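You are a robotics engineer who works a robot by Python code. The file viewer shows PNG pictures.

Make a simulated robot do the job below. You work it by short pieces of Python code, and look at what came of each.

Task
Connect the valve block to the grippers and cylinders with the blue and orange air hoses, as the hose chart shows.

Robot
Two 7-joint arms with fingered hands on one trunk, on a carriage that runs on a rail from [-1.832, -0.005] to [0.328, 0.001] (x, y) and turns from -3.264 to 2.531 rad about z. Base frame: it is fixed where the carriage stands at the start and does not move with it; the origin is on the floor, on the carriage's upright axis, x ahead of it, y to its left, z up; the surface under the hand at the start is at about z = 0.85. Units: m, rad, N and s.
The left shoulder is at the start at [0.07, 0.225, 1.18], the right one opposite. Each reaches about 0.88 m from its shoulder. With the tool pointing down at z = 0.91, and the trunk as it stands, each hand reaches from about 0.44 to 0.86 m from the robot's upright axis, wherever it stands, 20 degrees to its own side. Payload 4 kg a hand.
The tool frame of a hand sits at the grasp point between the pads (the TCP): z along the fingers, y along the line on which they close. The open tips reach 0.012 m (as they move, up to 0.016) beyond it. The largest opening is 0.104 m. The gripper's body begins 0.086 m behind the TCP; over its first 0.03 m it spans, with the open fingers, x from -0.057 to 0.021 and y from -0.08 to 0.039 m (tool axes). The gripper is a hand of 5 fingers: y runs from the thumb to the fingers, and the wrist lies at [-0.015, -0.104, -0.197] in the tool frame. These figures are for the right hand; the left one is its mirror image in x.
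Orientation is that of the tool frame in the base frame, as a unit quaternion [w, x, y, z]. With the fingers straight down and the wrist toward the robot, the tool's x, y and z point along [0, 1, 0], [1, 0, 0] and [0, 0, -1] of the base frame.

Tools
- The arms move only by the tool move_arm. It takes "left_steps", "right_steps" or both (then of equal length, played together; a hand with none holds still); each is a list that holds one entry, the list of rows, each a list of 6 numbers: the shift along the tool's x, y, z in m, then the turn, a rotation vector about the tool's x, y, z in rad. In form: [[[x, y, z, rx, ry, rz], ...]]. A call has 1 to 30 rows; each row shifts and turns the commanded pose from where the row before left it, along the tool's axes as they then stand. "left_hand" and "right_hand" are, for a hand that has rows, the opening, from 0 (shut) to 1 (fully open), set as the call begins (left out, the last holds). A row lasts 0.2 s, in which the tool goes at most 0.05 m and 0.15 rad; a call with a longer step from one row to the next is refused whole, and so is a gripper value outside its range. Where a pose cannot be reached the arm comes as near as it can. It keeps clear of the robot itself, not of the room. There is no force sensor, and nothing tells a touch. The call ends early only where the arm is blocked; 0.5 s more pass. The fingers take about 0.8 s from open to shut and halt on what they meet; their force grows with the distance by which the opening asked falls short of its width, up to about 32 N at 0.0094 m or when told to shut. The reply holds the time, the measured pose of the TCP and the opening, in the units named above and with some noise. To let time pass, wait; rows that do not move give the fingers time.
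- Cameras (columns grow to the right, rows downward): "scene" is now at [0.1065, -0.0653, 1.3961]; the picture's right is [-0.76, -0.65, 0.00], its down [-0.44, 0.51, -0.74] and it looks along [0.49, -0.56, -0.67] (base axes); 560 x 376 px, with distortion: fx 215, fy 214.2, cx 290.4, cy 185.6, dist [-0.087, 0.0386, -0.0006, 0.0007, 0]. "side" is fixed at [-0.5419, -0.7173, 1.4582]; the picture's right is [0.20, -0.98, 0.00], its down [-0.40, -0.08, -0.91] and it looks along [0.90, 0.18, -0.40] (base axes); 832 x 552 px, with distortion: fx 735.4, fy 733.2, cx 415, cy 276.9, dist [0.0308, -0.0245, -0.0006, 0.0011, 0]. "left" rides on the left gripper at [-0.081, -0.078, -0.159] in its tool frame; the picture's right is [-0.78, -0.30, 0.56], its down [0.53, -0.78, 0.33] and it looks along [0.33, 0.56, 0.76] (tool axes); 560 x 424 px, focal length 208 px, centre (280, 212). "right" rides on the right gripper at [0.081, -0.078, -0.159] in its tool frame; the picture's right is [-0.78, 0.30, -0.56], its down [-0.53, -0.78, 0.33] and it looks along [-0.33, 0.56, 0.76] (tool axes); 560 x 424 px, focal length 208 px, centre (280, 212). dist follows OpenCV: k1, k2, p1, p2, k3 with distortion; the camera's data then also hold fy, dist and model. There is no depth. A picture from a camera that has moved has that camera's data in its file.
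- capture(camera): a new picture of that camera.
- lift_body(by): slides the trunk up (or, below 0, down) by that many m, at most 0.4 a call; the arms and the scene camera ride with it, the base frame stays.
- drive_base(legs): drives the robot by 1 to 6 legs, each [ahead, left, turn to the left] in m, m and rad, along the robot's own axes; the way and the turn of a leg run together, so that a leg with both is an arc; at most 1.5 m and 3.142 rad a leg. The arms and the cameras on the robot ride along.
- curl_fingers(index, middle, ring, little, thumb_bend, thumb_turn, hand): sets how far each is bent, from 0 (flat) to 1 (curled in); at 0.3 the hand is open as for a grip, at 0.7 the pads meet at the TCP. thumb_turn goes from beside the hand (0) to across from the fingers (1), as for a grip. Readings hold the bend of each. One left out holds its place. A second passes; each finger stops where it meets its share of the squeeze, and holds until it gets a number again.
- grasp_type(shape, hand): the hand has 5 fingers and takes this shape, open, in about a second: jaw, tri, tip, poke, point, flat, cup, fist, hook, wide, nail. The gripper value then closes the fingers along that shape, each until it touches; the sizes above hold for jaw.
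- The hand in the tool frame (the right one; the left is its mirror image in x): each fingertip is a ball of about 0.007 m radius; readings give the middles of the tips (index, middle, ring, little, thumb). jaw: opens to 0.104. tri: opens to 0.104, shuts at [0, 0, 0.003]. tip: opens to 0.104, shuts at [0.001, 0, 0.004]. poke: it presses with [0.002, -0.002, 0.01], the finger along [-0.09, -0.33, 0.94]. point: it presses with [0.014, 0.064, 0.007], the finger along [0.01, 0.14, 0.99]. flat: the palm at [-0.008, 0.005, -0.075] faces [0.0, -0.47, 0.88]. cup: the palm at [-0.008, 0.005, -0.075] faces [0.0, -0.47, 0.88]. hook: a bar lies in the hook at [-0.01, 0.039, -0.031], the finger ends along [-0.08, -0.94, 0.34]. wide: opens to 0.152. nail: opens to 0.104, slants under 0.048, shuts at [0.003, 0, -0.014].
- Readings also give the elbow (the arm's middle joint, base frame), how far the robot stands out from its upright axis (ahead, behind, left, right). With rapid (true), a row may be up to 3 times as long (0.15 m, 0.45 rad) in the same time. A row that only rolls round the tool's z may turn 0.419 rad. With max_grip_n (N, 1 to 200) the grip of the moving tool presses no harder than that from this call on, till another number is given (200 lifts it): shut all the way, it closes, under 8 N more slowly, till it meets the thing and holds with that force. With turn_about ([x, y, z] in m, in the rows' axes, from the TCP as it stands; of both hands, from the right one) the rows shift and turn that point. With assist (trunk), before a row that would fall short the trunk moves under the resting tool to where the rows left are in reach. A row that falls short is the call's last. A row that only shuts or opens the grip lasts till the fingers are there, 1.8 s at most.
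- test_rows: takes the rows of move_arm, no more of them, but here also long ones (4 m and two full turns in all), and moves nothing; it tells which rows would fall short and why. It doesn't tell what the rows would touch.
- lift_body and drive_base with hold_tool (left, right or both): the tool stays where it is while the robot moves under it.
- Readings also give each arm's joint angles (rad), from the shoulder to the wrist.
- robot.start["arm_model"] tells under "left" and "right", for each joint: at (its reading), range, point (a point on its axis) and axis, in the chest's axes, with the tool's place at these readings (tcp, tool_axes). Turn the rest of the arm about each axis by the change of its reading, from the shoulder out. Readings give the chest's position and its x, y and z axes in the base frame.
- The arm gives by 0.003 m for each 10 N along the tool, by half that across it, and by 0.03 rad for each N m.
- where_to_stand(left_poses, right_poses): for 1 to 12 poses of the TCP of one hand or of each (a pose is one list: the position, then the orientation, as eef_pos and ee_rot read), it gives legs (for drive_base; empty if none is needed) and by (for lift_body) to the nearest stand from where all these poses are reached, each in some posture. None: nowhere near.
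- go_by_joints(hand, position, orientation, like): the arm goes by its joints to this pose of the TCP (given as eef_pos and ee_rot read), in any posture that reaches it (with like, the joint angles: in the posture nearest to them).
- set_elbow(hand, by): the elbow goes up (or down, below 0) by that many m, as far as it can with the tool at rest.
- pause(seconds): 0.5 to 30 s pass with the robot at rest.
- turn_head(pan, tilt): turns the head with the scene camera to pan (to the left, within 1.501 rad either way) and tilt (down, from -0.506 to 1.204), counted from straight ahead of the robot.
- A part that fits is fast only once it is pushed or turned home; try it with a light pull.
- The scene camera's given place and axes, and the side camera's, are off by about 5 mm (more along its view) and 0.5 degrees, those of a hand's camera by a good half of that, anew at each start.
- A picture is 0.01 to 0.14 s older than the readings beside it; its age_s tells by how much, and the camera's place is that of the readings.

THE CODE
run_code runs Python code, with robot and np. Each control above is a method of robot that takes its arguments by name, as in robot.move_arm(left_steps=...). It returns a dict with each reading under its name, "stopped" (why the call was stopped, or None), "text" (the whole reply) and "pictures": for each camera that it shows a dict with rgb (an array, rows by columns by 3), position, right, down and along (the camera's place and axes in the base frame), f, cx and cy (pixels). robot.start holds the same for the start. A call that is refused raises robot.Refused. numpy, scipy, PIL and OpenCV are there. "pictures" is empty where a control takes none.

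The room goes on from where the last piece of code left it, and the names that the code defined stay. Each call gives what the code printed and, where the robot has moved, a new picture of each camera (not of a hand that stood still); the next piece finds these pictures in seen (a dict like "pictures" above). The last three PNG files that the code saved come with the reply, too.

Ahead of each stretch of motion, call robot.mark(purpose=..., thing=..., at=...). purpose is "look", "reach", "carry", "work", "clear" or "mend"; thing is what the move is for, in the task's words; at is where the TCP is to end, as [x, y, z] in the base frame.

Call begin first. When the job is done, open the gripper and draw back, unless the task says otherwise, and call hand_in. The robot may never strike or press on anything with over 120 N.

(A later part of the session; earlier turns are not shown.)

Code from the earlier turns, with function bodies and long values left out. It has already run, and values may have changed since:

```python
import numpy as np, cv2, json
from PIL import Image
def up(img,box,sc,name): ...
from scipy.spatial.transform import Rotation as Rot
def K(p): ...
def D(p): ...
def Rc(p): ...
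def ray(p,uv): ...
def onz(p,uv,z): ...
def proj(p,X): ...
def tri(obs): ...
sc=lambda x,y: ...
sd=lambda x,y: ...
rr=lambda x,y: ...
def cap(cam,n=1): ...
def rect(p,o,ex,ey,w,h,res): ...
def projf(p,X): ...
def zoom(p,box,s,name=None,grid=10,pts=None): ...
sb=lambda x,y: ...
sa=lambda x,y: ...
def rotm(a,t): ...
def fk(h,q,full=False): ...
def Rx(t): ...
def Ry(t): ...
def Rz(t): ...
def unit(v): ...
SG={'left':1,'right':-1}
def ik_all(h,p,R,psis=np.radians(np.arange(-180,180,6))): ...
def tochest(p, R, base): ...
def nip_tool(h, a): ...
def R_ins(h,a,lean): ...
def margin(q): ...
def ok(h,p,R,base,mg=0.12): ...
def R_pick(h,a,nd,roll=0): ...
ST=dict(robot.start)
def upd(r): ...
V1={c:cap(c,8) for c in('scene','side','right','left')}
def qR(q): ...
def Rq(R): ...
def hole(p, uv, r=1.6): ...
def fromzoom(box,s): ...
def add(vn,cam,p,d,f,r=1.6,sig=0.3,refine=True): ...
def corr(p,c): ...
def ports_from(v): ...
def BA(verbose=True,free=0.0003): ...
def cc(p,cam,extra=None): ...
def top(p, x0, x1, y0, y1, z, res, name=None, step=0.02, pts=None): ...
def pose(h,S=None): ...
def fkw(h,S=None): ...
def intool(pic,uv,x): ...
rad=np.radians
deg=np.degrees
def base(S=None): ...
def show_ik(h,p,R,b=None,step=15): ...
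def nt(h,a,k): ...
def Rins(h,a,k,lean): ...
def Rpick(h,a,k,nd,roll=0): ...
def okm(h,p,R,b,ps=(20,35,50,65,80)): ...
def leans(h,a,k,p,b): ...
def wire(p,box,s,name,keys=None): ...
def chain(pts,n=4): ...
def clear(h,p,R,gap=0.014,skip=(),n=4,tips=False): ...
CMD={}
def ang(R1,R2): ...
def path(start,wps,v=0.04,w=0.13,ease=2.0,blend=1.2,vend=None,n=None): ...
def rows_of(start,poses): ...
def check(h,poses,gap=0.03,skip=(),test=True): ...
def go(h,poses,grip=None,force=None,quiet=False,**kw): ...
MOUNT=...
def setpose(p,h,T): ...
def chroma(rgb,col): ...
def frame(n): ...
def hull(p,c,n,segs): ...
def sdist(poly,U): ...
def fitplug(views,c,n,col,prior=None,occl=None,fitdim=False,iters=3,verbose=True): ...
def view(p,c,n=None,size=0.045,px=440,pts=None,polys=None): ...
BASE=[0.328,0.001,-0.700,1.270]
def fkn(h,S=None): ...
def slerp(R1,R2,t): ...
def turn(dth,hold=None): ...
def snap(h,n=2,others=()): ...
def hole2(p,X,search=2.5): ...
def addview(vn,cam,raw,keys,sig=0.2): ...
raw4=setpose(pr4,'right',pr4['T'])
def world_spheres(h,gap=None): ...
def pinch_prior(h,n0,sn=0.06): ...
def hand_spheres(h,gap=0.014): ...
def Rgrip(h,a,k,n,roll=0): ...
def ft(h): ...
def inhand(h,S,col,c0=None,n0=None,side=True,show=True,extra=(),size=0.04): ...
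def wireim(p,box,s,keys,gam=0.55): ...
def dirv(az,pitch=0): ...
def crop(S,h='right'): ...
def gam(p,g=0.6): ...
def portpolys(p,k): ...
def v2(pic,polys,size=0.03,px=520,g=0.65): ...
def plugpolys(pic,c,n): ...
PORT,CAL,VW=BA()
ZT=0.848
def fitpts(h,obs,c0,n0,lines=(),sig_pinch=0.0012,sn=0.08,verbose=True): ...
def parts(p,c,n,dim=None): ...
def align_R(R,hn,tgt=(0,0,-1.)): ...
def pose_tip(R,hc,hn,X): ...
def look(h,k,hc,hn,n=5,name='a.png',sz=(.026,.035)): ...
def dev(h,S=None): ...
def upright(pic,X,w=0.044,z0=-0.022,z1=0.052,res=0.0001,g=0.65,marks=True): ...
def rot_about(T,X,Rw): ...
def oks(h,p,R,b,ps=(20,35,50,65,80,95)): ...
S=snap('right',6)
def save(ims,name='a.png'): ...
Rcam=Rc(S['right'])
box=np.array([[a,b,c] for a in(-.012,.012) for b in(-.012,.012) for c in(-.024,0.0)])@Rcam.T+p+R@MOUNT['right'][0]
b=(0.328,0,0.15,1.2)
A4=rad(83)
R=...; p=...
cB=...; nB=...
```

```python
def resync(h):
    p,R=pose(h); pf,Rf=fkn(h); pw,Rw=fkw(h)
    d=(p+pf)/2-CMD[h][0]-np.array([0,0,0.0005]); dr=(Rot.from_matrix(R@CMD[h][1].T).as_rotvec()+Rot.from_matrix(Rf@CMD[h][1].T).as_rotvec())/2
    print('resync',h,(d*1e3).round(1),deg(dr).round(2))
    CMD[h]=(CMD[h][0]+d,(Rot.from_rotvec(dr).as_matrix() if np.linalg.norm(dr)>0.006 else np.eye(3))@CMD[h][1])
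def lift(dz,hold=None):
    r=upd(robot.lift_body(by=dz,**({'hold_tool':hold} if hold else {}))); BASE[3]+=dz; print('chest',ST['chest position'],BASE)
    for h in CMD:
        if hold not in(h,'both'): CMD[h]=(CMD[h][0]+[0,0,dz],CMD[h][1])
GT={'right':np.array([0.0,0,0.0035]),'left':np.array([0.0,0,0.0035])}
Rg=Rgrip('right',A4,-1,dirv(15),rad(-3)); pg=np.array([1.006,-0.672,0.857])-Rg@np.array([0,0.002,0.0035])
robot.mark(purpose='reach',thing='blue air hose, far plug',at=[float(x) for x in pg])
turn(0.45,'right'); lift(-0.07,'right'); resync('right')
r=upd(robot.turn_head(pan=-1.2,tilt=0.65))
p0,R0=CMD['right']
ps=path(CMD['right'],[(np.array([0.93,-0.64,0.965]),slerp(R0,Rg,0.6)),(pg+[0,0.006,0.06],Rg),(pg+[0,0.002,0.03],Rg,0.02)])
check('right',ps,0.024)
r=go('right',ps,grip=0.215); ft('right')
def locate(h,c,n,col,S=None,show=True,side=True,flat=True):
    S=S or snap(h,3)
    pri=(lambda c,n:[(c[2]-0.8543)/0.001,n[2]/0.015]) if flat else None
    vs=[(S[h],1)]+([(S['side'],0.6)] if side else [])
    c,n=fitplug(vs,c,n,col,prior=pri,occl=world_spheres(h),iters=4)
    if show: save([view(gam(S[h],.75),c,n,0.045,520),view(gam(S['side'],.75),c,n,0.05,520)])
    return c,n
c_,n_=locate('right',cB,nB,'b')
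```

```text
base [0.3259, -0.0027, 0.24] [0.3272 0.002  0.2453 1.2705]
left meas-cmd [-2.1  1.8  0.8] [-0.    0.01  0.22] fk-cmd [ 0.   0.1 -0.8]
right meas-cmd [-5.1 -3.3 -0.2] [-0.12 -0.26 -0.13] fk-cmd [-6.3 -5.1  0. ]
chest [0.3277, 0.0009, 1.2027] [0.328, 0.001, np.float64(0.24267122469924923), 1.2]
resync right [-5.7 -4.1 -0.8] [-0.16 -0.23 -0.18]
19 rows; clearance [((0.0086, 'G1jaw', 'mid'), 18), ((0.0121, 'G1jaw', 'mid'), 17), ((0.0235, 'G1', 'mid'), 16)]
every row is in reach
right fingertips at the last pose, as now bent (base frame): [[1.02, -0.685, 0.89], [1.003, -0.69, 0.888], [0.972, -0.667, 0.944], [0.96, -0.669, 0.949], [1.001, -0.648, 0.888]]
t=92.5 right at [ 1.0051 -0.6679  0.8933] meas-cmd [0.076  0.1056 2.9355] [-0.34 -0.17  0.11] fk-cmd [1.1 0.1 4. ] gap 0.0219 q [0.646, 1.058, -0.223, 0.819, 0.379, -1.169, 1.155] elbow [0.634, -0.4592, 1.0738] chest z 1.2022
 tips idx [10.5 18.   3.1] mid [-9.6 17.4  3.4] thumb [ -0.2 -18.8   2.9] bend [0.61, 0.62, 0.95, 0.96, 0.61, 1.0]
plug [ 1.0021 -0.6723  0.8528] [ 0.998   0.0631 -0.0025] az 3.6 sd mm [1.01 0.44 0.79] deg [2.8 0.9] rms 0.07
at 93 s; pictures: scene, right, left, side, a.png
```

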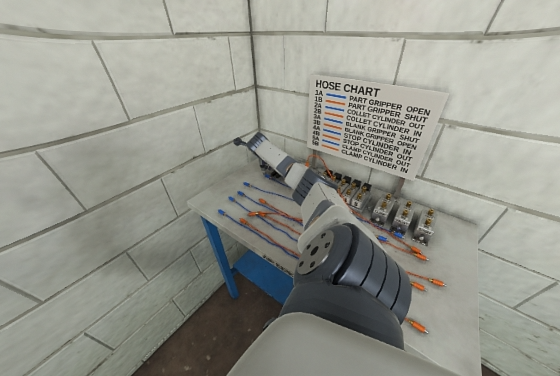

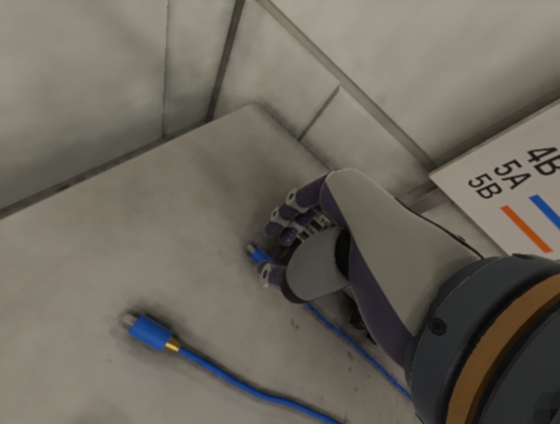

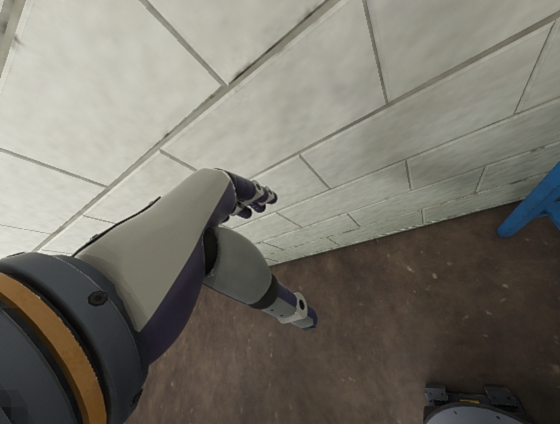

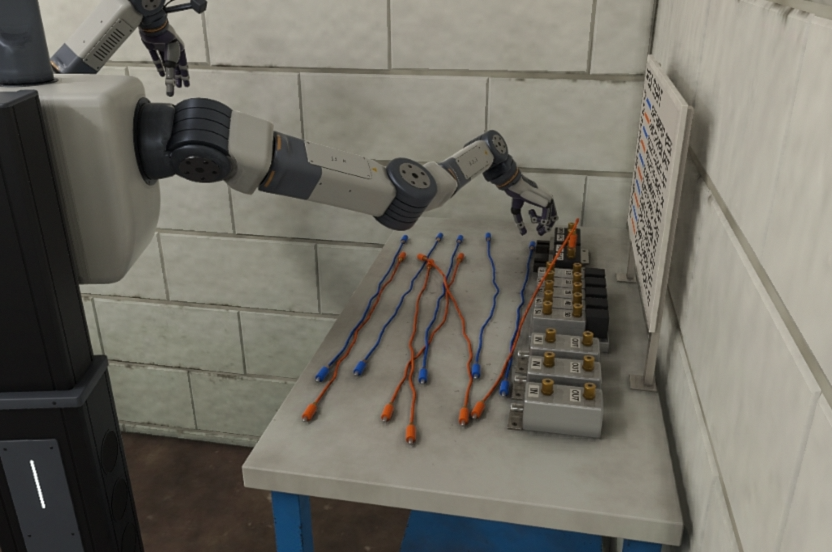

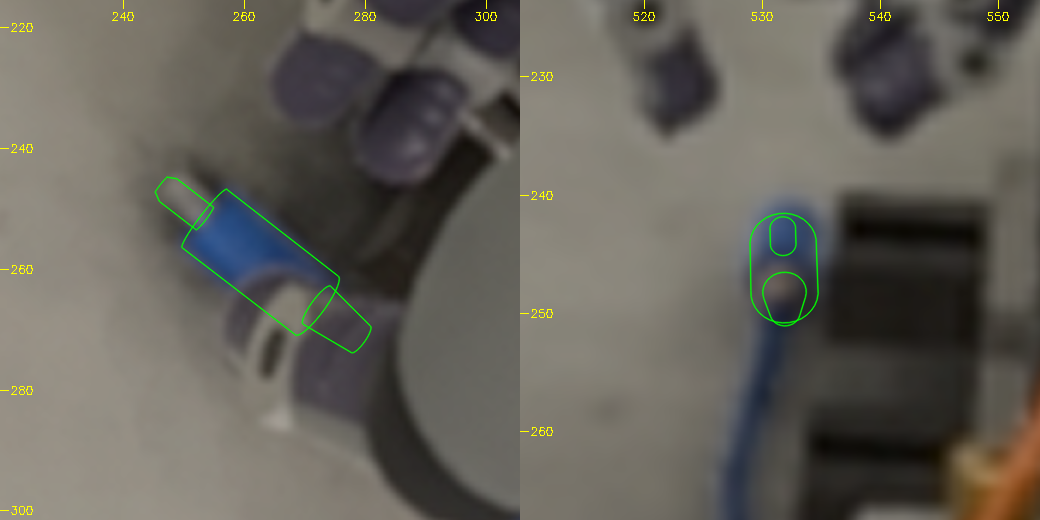

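```python
BASE[3]=1.2022; CMD['right']=(CMD['right'][0]+[0,0,0.002],CMD['right'][1]); CMD['left']=(CMD['left'][0]+[0,0,0.002],CMD['left'][1])
TIP={'right':np.array([[0.009,0.018,0.0037],[-0.009,0.018,0.0037],[0,-0.019,0.003]]),'left':np.array([[-0.009,0.018,0.0037],[0.009,0.018,0.0037],[0,-0.019,0.003]])}
def grasp_pose(h,c,az,a=None,roll=-2.5,press=0.0007,dx=0.0,dy=0.0,zt=None):
    R=Rgrip(h,rad(a or 83),-1,dirv(az),rad(roll)); sx=-SG[h]
    p=np.array(c,float)-R@np.array([sx*dx,dy-0.0008,0.0035])
    low=((TIP[h]@R.T+p)[:,2]-[0.007,0.007,0.0075]).min(); p[2]+=(zt or ZT)-press-low
    return p,R
Ta=grasp_pose('right',(1.006,-0.6728,0.854),15,press=-0.002,dy=0.002)
Tb=grasp_pose('right',(1.002,-0.654,0.854),5,press=-0.001,dy=0.002)
Tc=grasp_pose('right',(1.002,-0.652,0.854),4,press=0.001,dy=0.002)
print(clear('right',*Ta,0.022),Tc[0])
r=go('right',path(CMD['right'],[(Ta[0]+[0,0,0.01],Ta[1],0.012),(*Ta,0.008),(*Tb,0.01),(*Tc,0.004)],ease=1.0)); ft('right'); print(dev('right'))
c_,n_=locate('right',(1.002,-0.655,0.8543),dirv(4),'b')
print('in hand',(CMD['right'][1].T@(c_-CMD['right'][0])*1e3).round(1),CMD['right'][1].T@n_)
```

```text
[(0.0028, 'G1', 'mid'), (0.0031, 'G1jaw', 'mid'), (0.0203, 'table', 'thumb'), (0.0295, 'G1a', 'mid')] [ 1.0015 -0.6507  0.8583]
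t=94.4 right at [ 1.003  -0.653   0.8635] meas-cmd [ 1.5197 -2.3173  5.1964] [-0.6  -0.51 -0.05] fk-cmd [ 1.3 -2.5  5.6] gap 0.0218 q [0.688, 0.976, -0.251, 0.759, 0.248, -1.248, 1.368] elbow [0.6509, -0.4341, 1.0642] chest z 1.2022
 tips idx [10.5 18.   3.1] mid [-8.8 21.   5.5] thumb [  0.3 -18.3   3.2] bend [0.61, 0.59, 0.95, 0.96, 0.62, 1.0]
(array([-0.1, -4.5,  5.3]), array([-0.51, -0.4 , -0.3 ]))
plug [ 0.9995 -0.6565  0.8525] [ 0.9966  0.0829 -0.0035] az 4.8 sd mm [0.47 0.42 0.74] deg [1.  0.9] rms 0.14 
in hand [-3.1  5.4  5.7] [ 0.9921 -0.0133  0.1248]
at 94 s; pictures: scene, right, side, a.png
```

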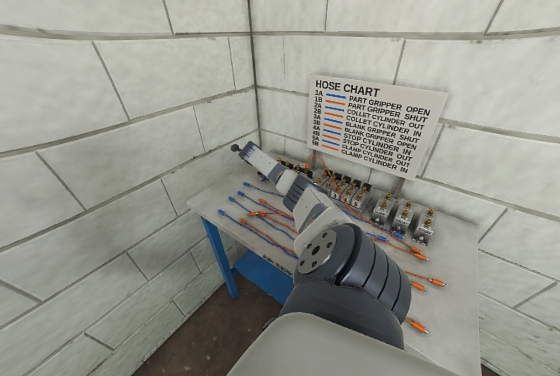

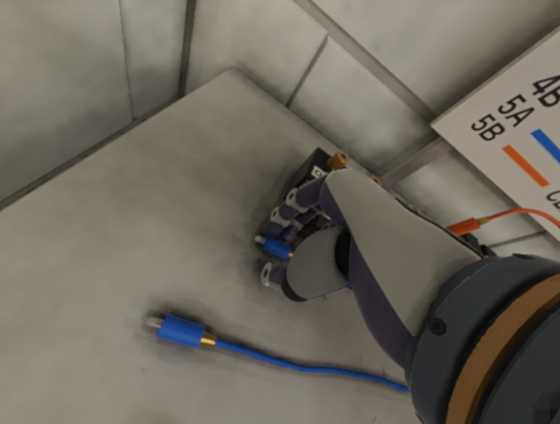

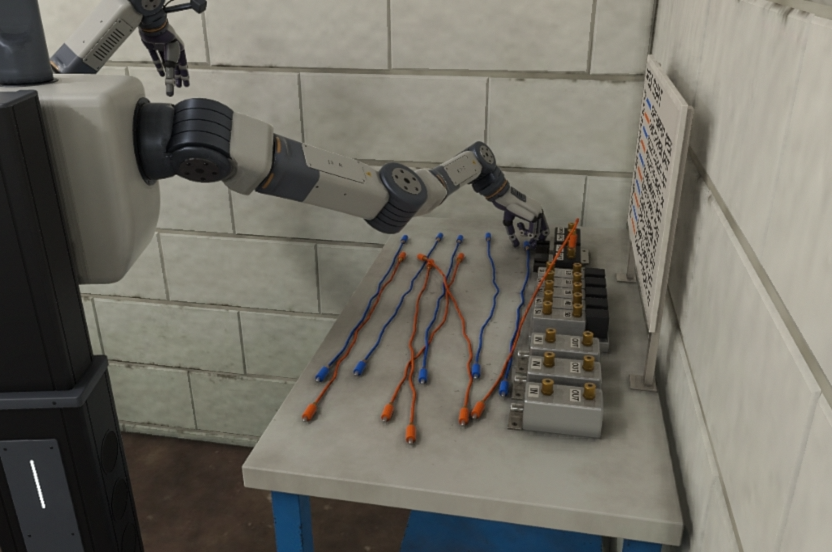

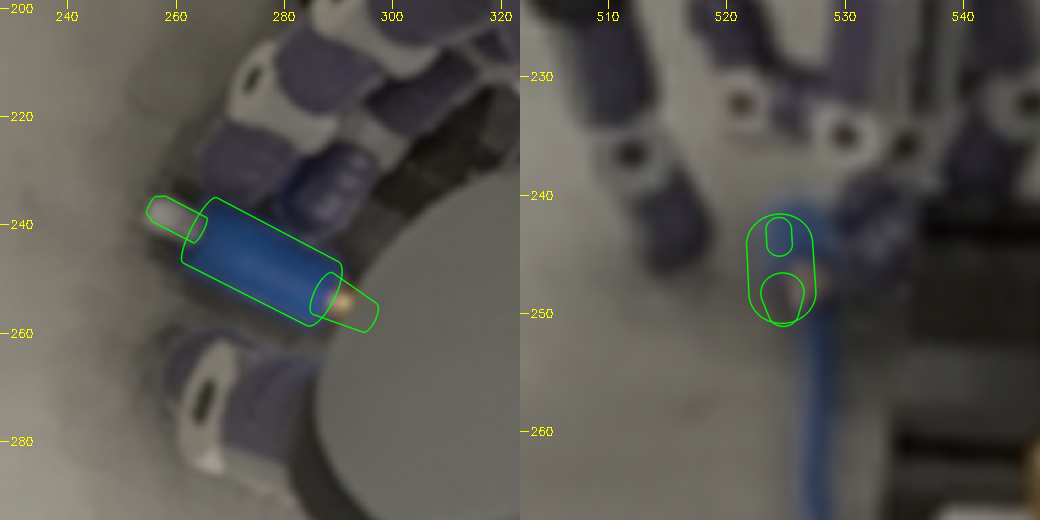

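```python
p0,R0=CMD['right']
p1=np.array([0.9995,-0.6555,0.8612])
r=go('right',[(np.array([1.0005,-0.654,0.8635]),R0),(p1,R0)]); ft('right'); print(dev('right'))
r=go('right',[CMD['right']],grip=0.0,force=10); ft('right'); print(dev('right'))
S1=snap('right')
save([crop(S1),view(gam(S1['side']),CMD['right'][0],None,0.04,520)])
```

```text
t=95.4 right at [ 1.0028 -0.6547  0.8628] meas-cmd [3.3 0.8 1.6] [-0.25 -0.5  -0.02] fk-cmd [3.6 1.  2.8] gap 0.0231 q [0.688, 0.979, -0.248, 0.756, 0.255, -1.243, 1.36] elbow [0.654, -0.4378, 1.0619] chest z 1.2022
 tips idx [10.5 18.   3.1] mid [-7.8 15.6  3.4] thumb [  0.5 -20.9   2.9] bend [0.61, 0.63, 0.95, 0.96, 0.6, 1.0]
(array([ 1.6, -1.1,  2.9]), array([-0.26, -0.49, -0.1 ]))
t=96.4 right at [ 1.001  -0.6567  0.8646] meas-cmd [ 1.5 -1.2  3.4] [-0.49 -0.39  0.07] fk-cmd [ 2.1 -1.4  3.4] gap 0.0055 q [0.688, 0.981, -0.248, 0.754, 0.253, -1.243, 1.358] elbow [0.6505, -0.4397, 1.0653] chest z 1.2022
 tips idx [9.1 8.2 5. ] mid [-8.2 10.7  5.1] thumb [ -0.3 -15.6   4.4] bend [0.69, 0.66, 0.95, 0.96, 0.66, 1.0]
(array([ 0.4, -3.1,  3.5]), array([-0.45, -0.34, -0.17]))
at 97 s; pictures: scene, right, side, a.png
```

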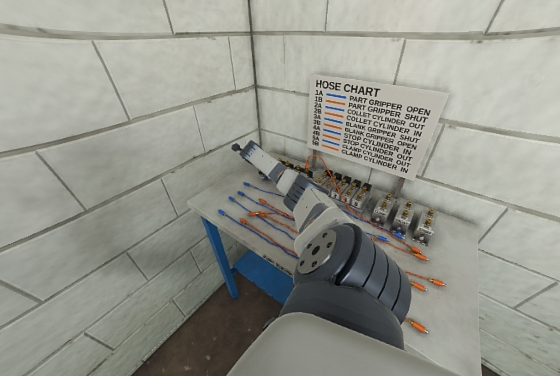

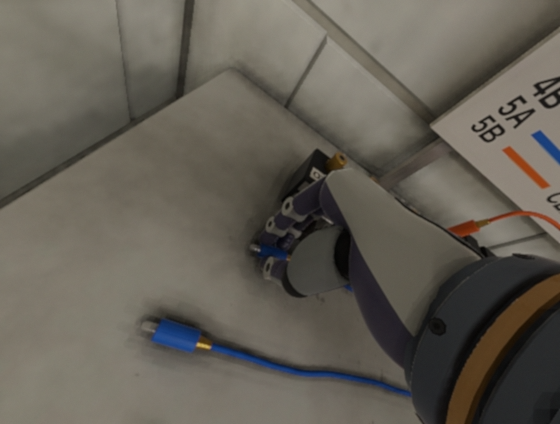

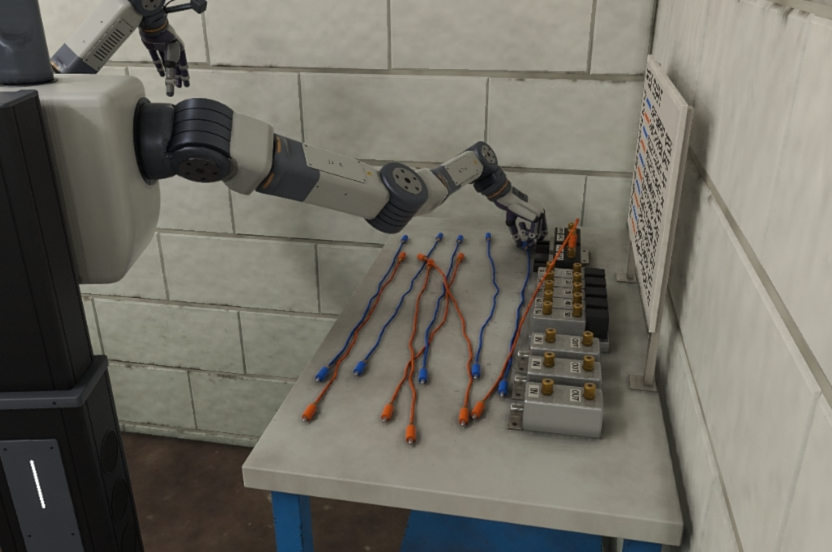

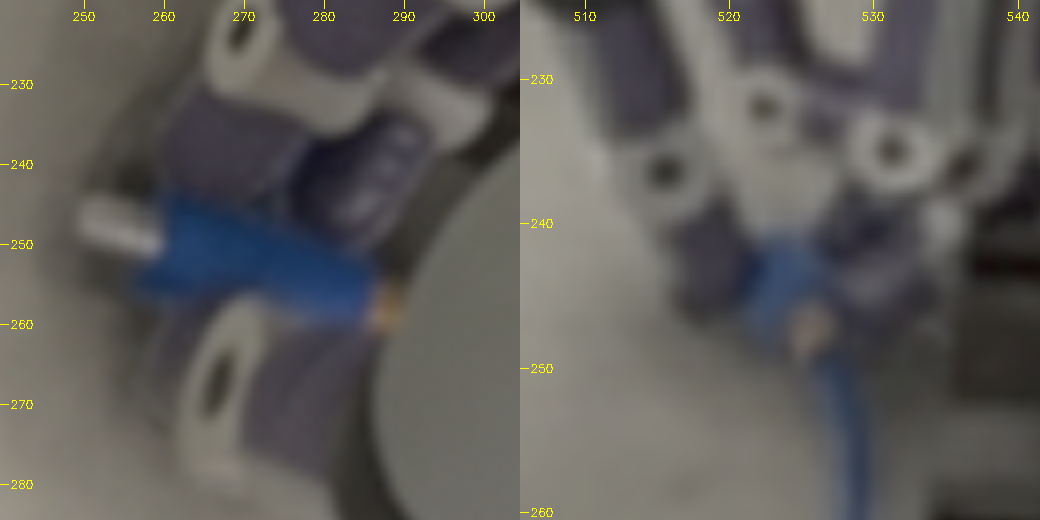

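```python
Ri=Rins('right',rad(80),-1,rad(100)); pi_=PORT['G2a']+[0,0,0.0175]-Ri@np.array([0,-0.002,0.004])
robot.mark(purpose='carry',thing='blue air hose to PART GRIPPER OPEN',at=[float(x) for x in pi_])
p0,R0=CMD['right']
r=go('right',[(p0+[0,0,z],R0) for z in(0.002,0.004,0.007,0.013,0.021,0.028)],grip=0.0,force=10); ft('right'); print(dev('right'))
S=snap('right')
save([crop(S1),crop(S),view(gam(S['side']),CMD['right'][0],None,0.04,520)])
```

```text
t=98.4 right at [ 1.0004 -0.656   0.8888] meas-cmd [ 0.9 -0.5 -0.4] [-0.24 -0.28 -0.37] fk-cmd [ 2.4  0.3 -1.3] gap 0.0031 q [0.695, 1.005, -0.234, 0.81, 0.264, -1.307, 1.344] elbow [0.65, -0.4445, 1.0706] chest z 1.2009
 tips idx [8.4 7.6 5.1] mid [-9.5 11.3  4.3] thumb [ -0.8 -12.9   3.3] bend [0.68, 0.67, 1.0, 1.0, 0.68, 1.0]
(array([ 0.2, -1.2,  0.1]), array([-0.2 , -0.33, -0.44]))
at 98 s; pictures: scene, right, side, a.png
```

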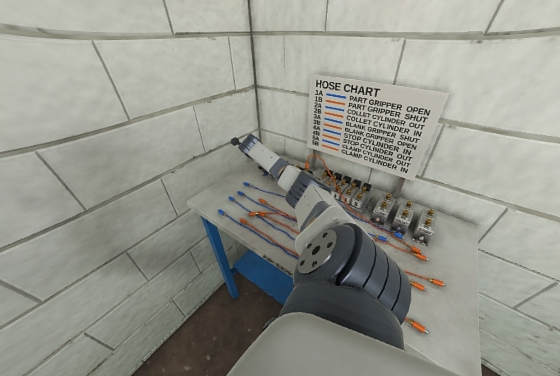

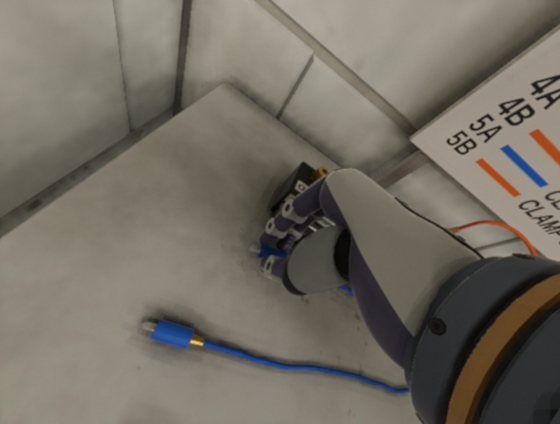

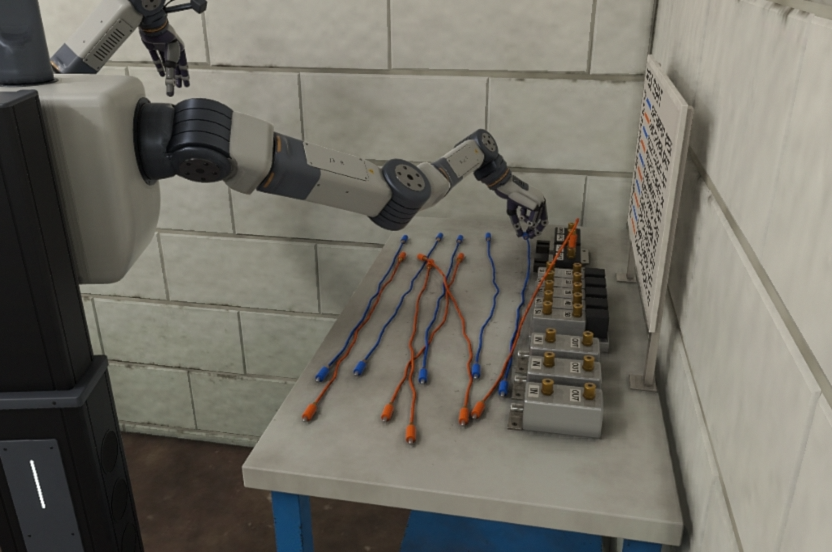

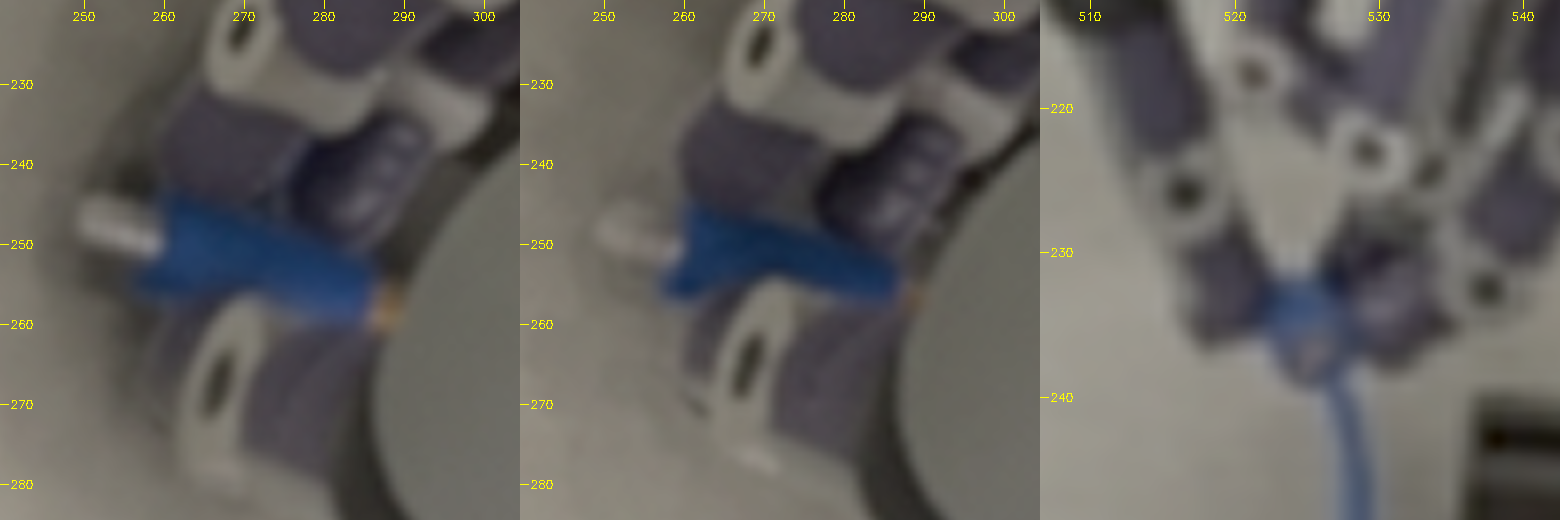

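```python
S1=S
p0,R0=CMD['right']
ps=path(CMD['right'],[(np.array([0.985,-0.655,0.92]),slerp(R0,Ri,0.25),0.02),(np.array([0.93,-0.675,0.96]),slerp(R0,Ri,0.7),0.02)],w=0.11)
check('right',ps,0.011,test=False)
r=go('right',ps); ft('right')
S=snap('right')
save([crop(S1),crop(S),view(gam(S['side']),CMD['right'][0],None,0.06,520)])
```

```text
16 rows; clearance [((0.0119, 'G1jaw', 'mid'), 0), ((0.0153, 'G1jaw', 'mid'), 1), ((0.0212, 'G1jaw', 'mid'), 2)]
t=102.1 right at [ 0.9308 -0.6737  0.9603] meas-cmd [0.8 1.3 0.3] [-0.18 -0.25 -0.4 ] fk-cmd [ 0.8  0.1 -0.9] gap 0.0039 q [0.183, 1.51, -0.597, 1.494, 0.065, -1.182, 0.962] elbow [0.5557, -0.5234, 1.173] chest z 1.2008
 tips idx [8.1 3.1 2.6] mid [-9.   5.5  4. ] thumb [-0.6 -5.2  1.2] bend [0.71, 0.7, 1.0, 1.0, 0.67, 1.0]
at 103 s; pictures: scene, right, side, a.png
```

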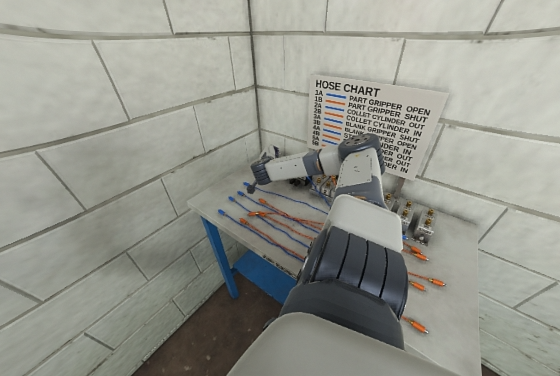

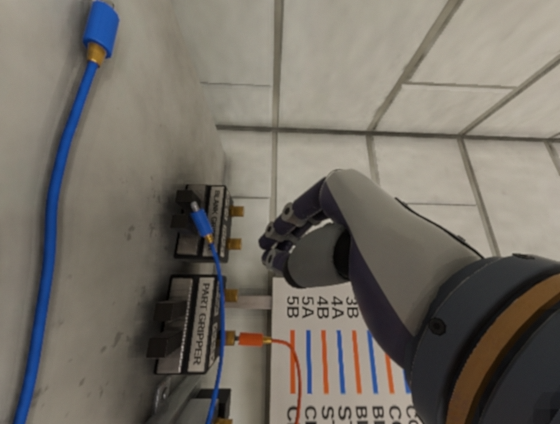

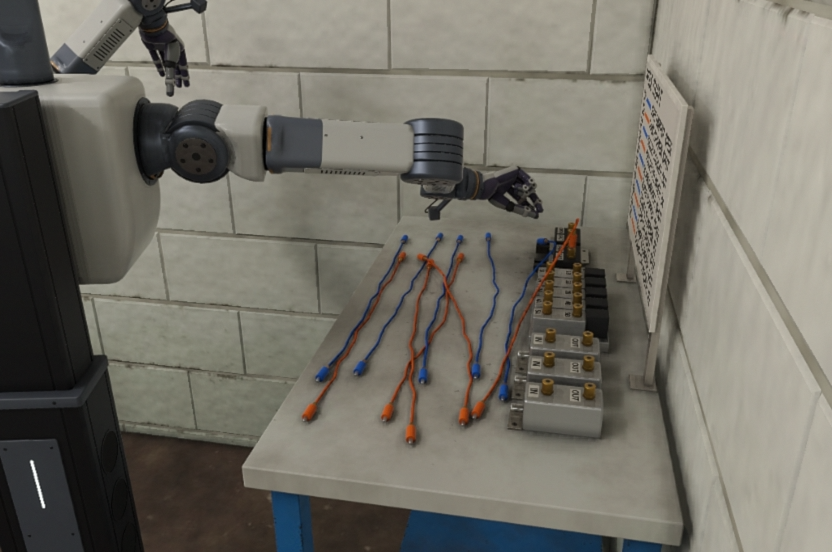

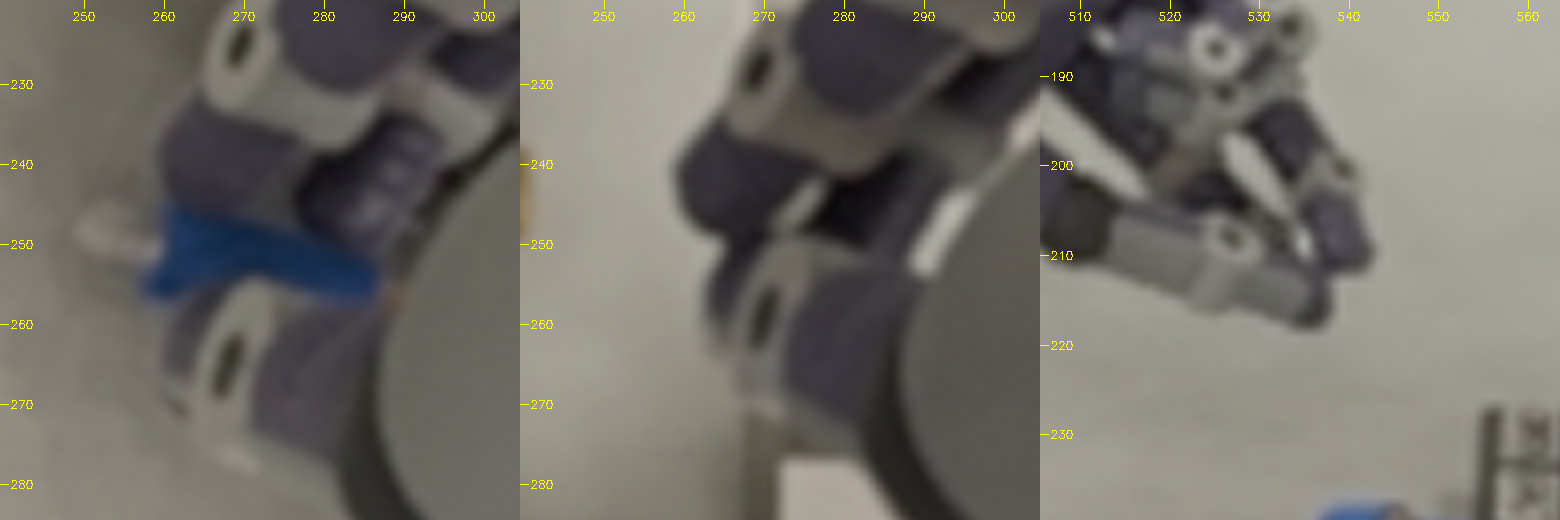

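```python
S=snap('right',5)
def pnp(h,raw,keys,verbose=True):
    q=cc(raw,h); uv=[];X=[]
    for k in keys:
        u,d,s_=hole2(q,PORT[k]); 
        if s_>0.15: uv.append(u);X.append(PORT[k])
    return uv,X
X0,e=tri([(S['right'],(201,223)),(S['side'],(541,246))]); print(X0,e)
c_,n_=fitplug([(S['right'],1),(S['side'],0.6)],X0,dirv(5,-20),'b',iters=5)
save([view(gam(S['right']),c_,n_,0.06,640,pts=[PORT[k] for k in('G1a','G1b','G2a','G2b')]),view(gam(S['side']),c_,n_,0.08,640)])
for roll in(0,-15,-30,-45):
  for dy in(0.003,):
    R=Rgrip('right',rad(77),-1,n_,rad(roll)); p=c_-R@np.array([0.001,dy,0.0025]); print(roll,clear('right',p,R,0.021),len(oks('right',p,R,BASE)))
```

```text
[ 0.9563 -0.6943  0.8788] [array([-6. ,  1.5]), array([ 0.8, -2.6])]
plug [ 0.9591 -0.6941  0.8845] [ 0.7831  0.5017 -0.3676] az 32.6 sd mm [0.29 0.84 0.31] deg [4.1 1.9] rms 0.17 
0 [(-0.0065, 'G1', 'mid'), (0.0006, 'G1jaw', 'index'), (0.0159, 'G1b', 'ring'), (0.0199, 'G1a', 'mid')] 9
-15 [(-0.0024, 'G1', 'mid'), (-0.0006, 'G1jaw', 'thumb'), (0.0249, 'G1b', 'mid'), (0.0302, 'G1a', 'mid')] 8
-30 [(-0.0039, 'G1jaw', 'thumb'), (0.0006, 'G1', 'mid'), (0.0283, 'G1b', 'mid'), (0.0315, 'table', 'thumb')] 6
-45 [(-0.005, 'G1jaw', 'thumb'), (0.0026, 'G1', 'mid'), (0.023, 'table', 'thumb'), (0.0302, 'G1b', 'mid')] 11
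at 103 s; pictures: a.png
```

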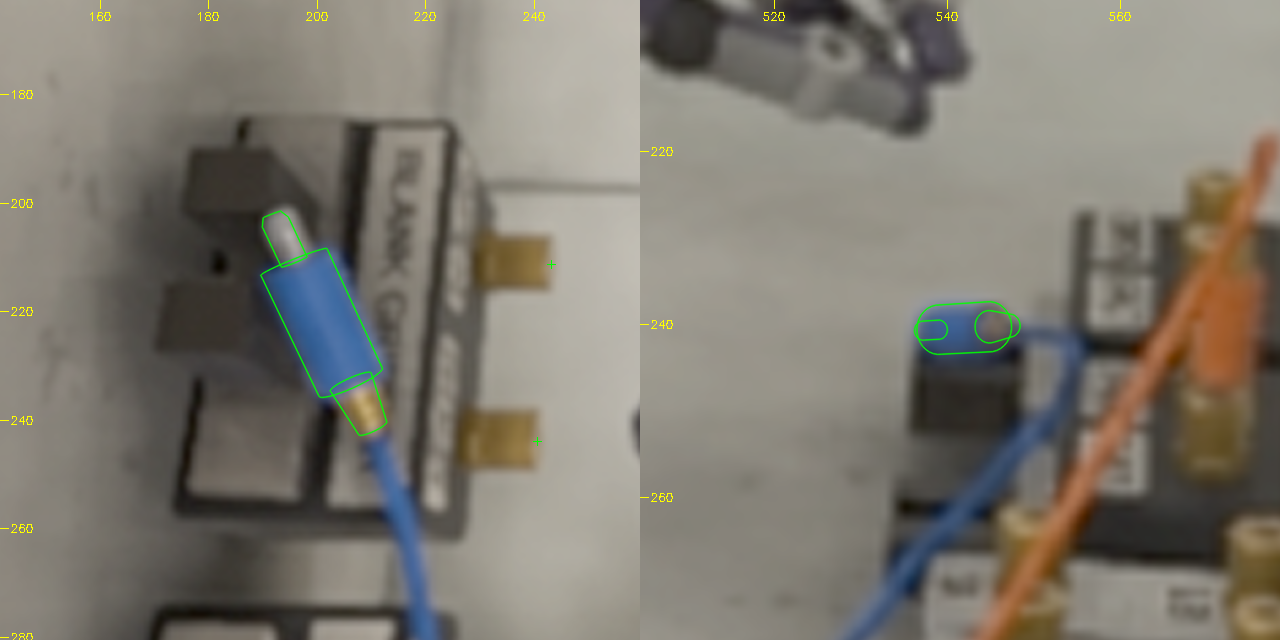

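```python
Ra=Rgrip('right',rad(88),-1,dirv(33),rad(-20))
mid_t=np.array([0.9705,-0.7045,0.8845]); pa=mid_t-Ra@TIP['right'][1]
print(clear('right',pa,Ra,0.022,tips=True),TIP['right']@Ra.T+pa)
Rb=Rgrip('right',rad(80),-1,dirv(45,-20),rad(-10)); pb=np.array([0.9625,-0.665,0.878])-Rb@TIP['right'][1]
print(clear('right',pb,Rb,0.022,tips=True))
robot.mark(purpose='mend',thing='blue air hose, far plug',at=[float(x) for x in pb])
ps=path(CMD['right'],[(pa+[0,0.008,0.035],Ra,0.02),(pa+[0,0,0.012],Ra,0.012),(pa,Ra,0.008),(pa+[-0.004,0.02,0],Ra,0.01),(pb,Rb,0.01)],ease=1.0)
check('right',ps,0.022)
r=go('right',ps,grip=0.22); ft('right'); print(dev('right'))
S=snap('right',4)
save([view(gam(S['right']),pb,None,0.06,640),view(gam(S['side']),pb,None,0.08,640)])
```

```text
[(0.0025, 'G1jaw', 'mid'), (0.0027, 'G1', 'mid'), (0.0174, 'table', 'thumb'), (0.0287, 'G1b', 'ring')] [[ 0.9855 -0.6945  0.8851]
 [ 0.9705 -0.7045  0.8845]
 [ 0.9589 -0.6702  0.8728]]
[(0.0108, 'G1jaw', 'mid'), (0.0155, 'table', 'thumb'), (0.0421, 'G1', 'mid'), (0.0535, 'G2', 'little')]
18 rows; clearance [((0.0018, 'G1jaw', 'mid'), 14), ((0.0025, 'G1jaw', 'mid'), 12), ((0.0025, 'G1jaw', 'mid'), 13)]
every row is in reach
right fingertips at the last pose, as now bent (base frame): [[0.964, -0.643, 0.872], [0.953, -0.656, 0.875], [0.933, -0.646, 0.934], [0.924, -0.651, 0.942], [0.951, -0.643, 0.873]]
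t=106.6 right at [ 0.9574 -0.645   0.8771] meas-cmd [2.1273 0.8796 0.0305] [-0.32 -0.42 -0.16] fk-cmd [ 1.1 -1.5 -0.7] gap 0.0223 q [0.23, 1.421, -0.496, 1.253, 0.654, -0.89, 1.1] elbow [0.5631, -0.5182, 1.1448] chest z 1.2008
 tips idx [ 8.9 19.6  4.4] mid [-8.5 18.8  4.8] thumb [ -0.3 -19.2   3. ] bend [0.61, 0.61, 0.95, 0.96, 0.62, 1.0]
(array([-1.1, -2.8,  0.8]), array([-0.44, -0.36, -0.26]))
at 107 s; pictures: scene, right, side, a.png
```

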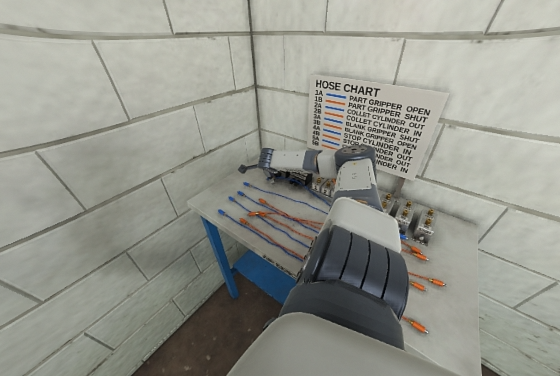

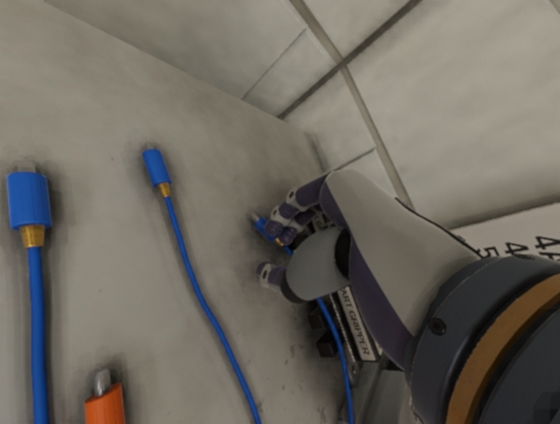

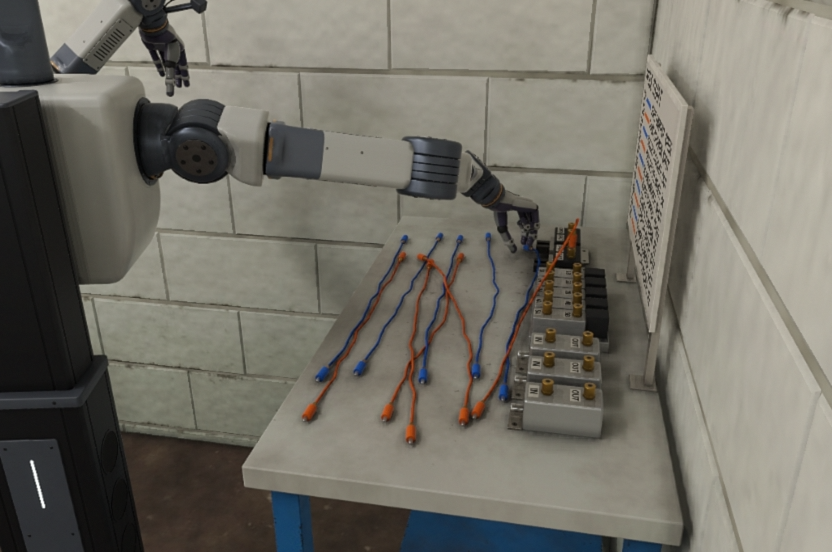

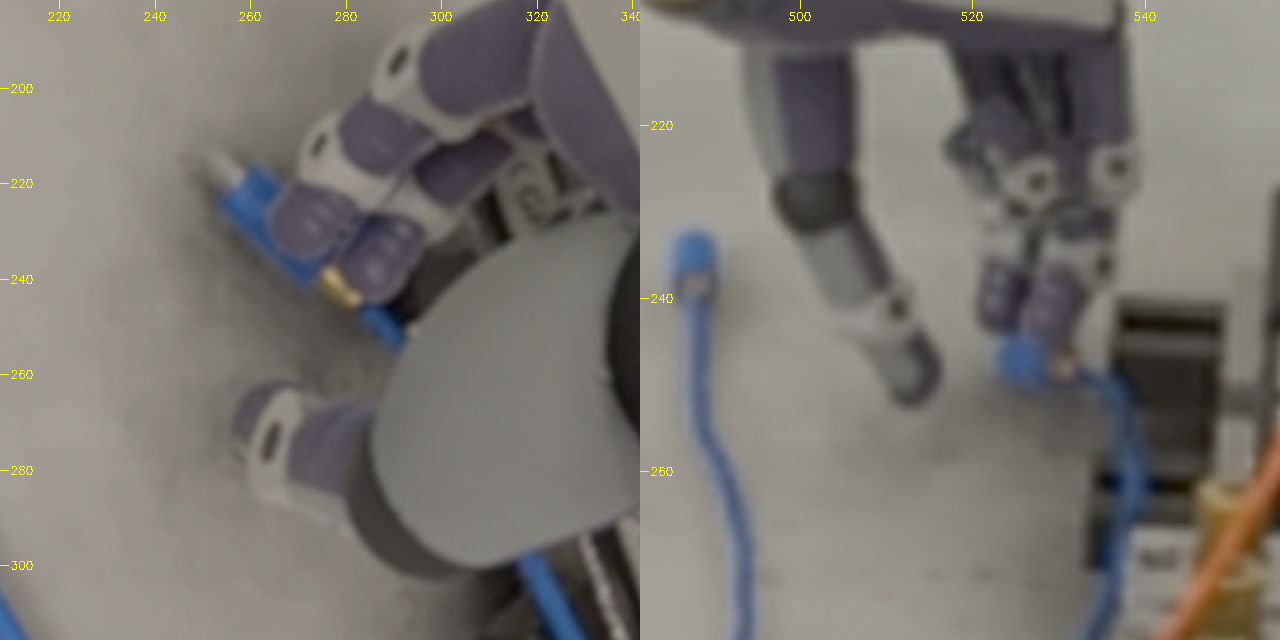

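```python
X0,e=tri([(S['right'],(266.5,229)),(S['side'],(526.5,246.7))]); print(X0,e)
c_,n_=fitplug([(S['right'],1),(S['side'],0.6)],X0,dirv(25,-15),'b',iters=5,occl=world_spheres('right'),prior=lambda c,n:[(c[2]+min(0.0125*n[2]-0.0062*np.sqrt(1-n[2]**2),0.022*n[2]-0.002)-0.8483)/0.001])
print(deg(np.arcsin(n_[2])))
save([view(gam(S['right']),c_,n_,0.04,640),view(gam(S['side']),c_,n_,0.05,640)])
```

```text
[ 0.9779 -0.6616  0.8603] [array([-0.1,  0.1]), array([ 0.1, -0.1])]
plug [ 0.9776 -0.6599  0.8618] [ 0.8471  0.0509 -0.5289] az 3.4 sd mm [0.53 1.64 1.46] deg [8.1 6. ] rms 0.04 
-31.933145605199023
at 107 s; pictures: a.png
```

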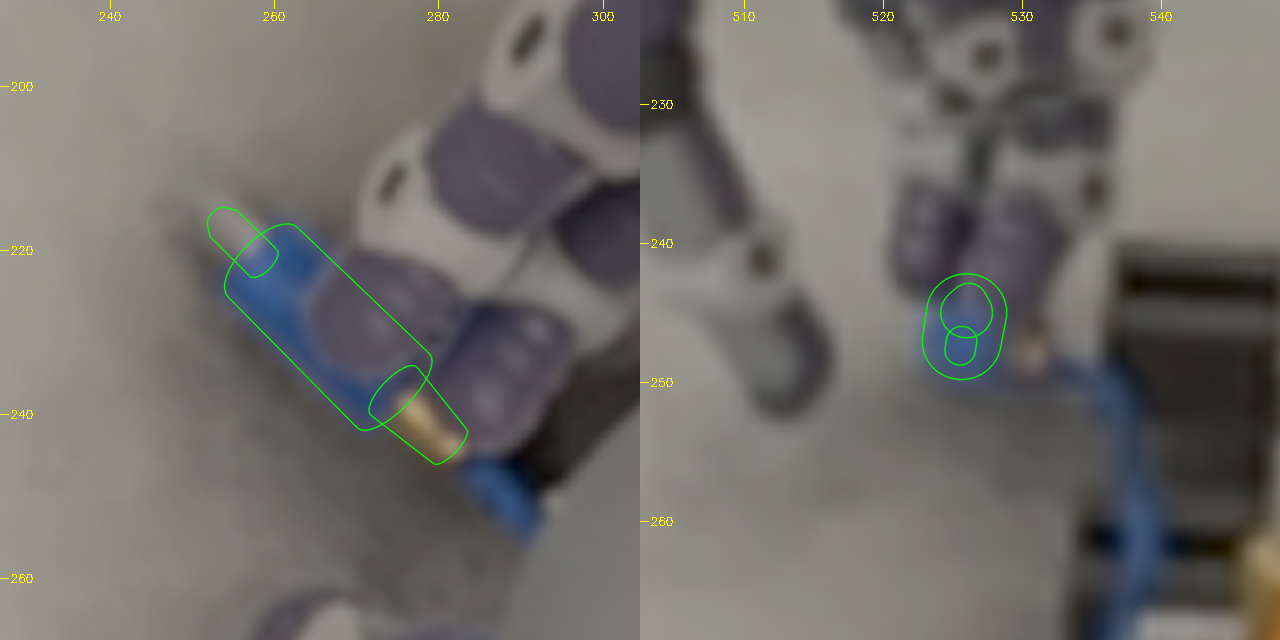

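```python
F,e=tri([(S['right'],(277.8,241.3)),(S['side'],(530.7,248))]); print(F,e)
for z in(0.8543,0.856):
    Fr=onz(S['right'],(257.3,220.7),z); d=Fr-F; print(Fr,np.linalg.norm(d),deg(np.arctan2(d[1],d[0])),deg(np.arcsin(unit(d)[2])),projf(S['side'],Fr))
```

```text
[ 0.963  -0.6708  0.8631] [array([ 0.5, -0.4]), array([-0.2,  0.2])]
[ 0.9895 -0.6588  0.8543] 0.03034667694422976 24.553585024572428 -16.898925215273046 [[525.3838 247.1868]]
[ 0.989 -0.657  0.856] 0.030267897929946254 28.079300658716814 -13.607874909975619 [[524.6034 246.4917]]
at 107 s; pictures: none, as the robot has not moved
```

```python
cB=np.array([0.978,-0.6633,0.8583]); nB=dirv(26,-15)
Ra=Rgrip('right',rad(88),-1,dirv(42),0)
pa=np.array([0.975,-0.655,0.915])
r=go('right',path(CMD['right'],[(pa,Ra,0.02)],ease=1.0))
r=upd(robot.grasp_type(shape='nail',hand='right')); ft('right'); print(ST['right_finger_gap'])
r=go('right',[CMD['right']],grip=0.25); ft('right'); print(ST['right_fingertips'])
S=snap('right',4)
save([view(gam(S['right']),pa,None,0.06,700),view(gam(S['side']),pa,None,0.07,700)])
```

```text
t=107.9 right at [ 0.9747 -0.656   0.9154] meas-cmd [-0.3 -1.   0.4] [-0.3  -0.57  0.08] fk-cmd [ 0.5 -0.2 -1.2] gap 0.0223 q [0.424, 1.356, -0.398, 1.035, 0.962, -0.977, 0.796] elbow [0.5801, -0.5084, 1.1372] chest z 1.2008
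 tips idx [ 1.1 56.9  3.3] mid [ -8.9  -4.9 -43. ] thumb [  0.1 -58.3   1.7] bend [0.31, 0.91, 0.95, 0.96, 0.33, 0.98]
0.0974
t=110.9 right at [ 0.9751 -0.656   0.9154] meas-cmd [ 0.1 -1.   0.4] [-0.3  -0.57  0.08] fk-cmd [ 1.6 -0.1 -0.9] gap 0.0273 q [0.428, 1.354, -0.398, 1.033, 0.96, -0.977, 0.794] elbow [0.5801, -0.5084, 1.1372] chest z 1.2008
 tips idx [  1.9  20.4 -14.1] mid [ -9.1  -3.8 -47.8] thumb [  1.2 -20.9 -15. ] bend [0.71, 0.93, 0.95, 0.96, 0.5, 1.0]
[[0.0019, 0.0204, -0.0141], [-0.0091, -0.0038, -0.0478], [-0.0248, -0.0068, -0.055], [-0.0363, -0.0082, -0.0623], [0.0012, -0.0209, -0.015]]
at 111 s; pictures: scene, right, side, a.png
```

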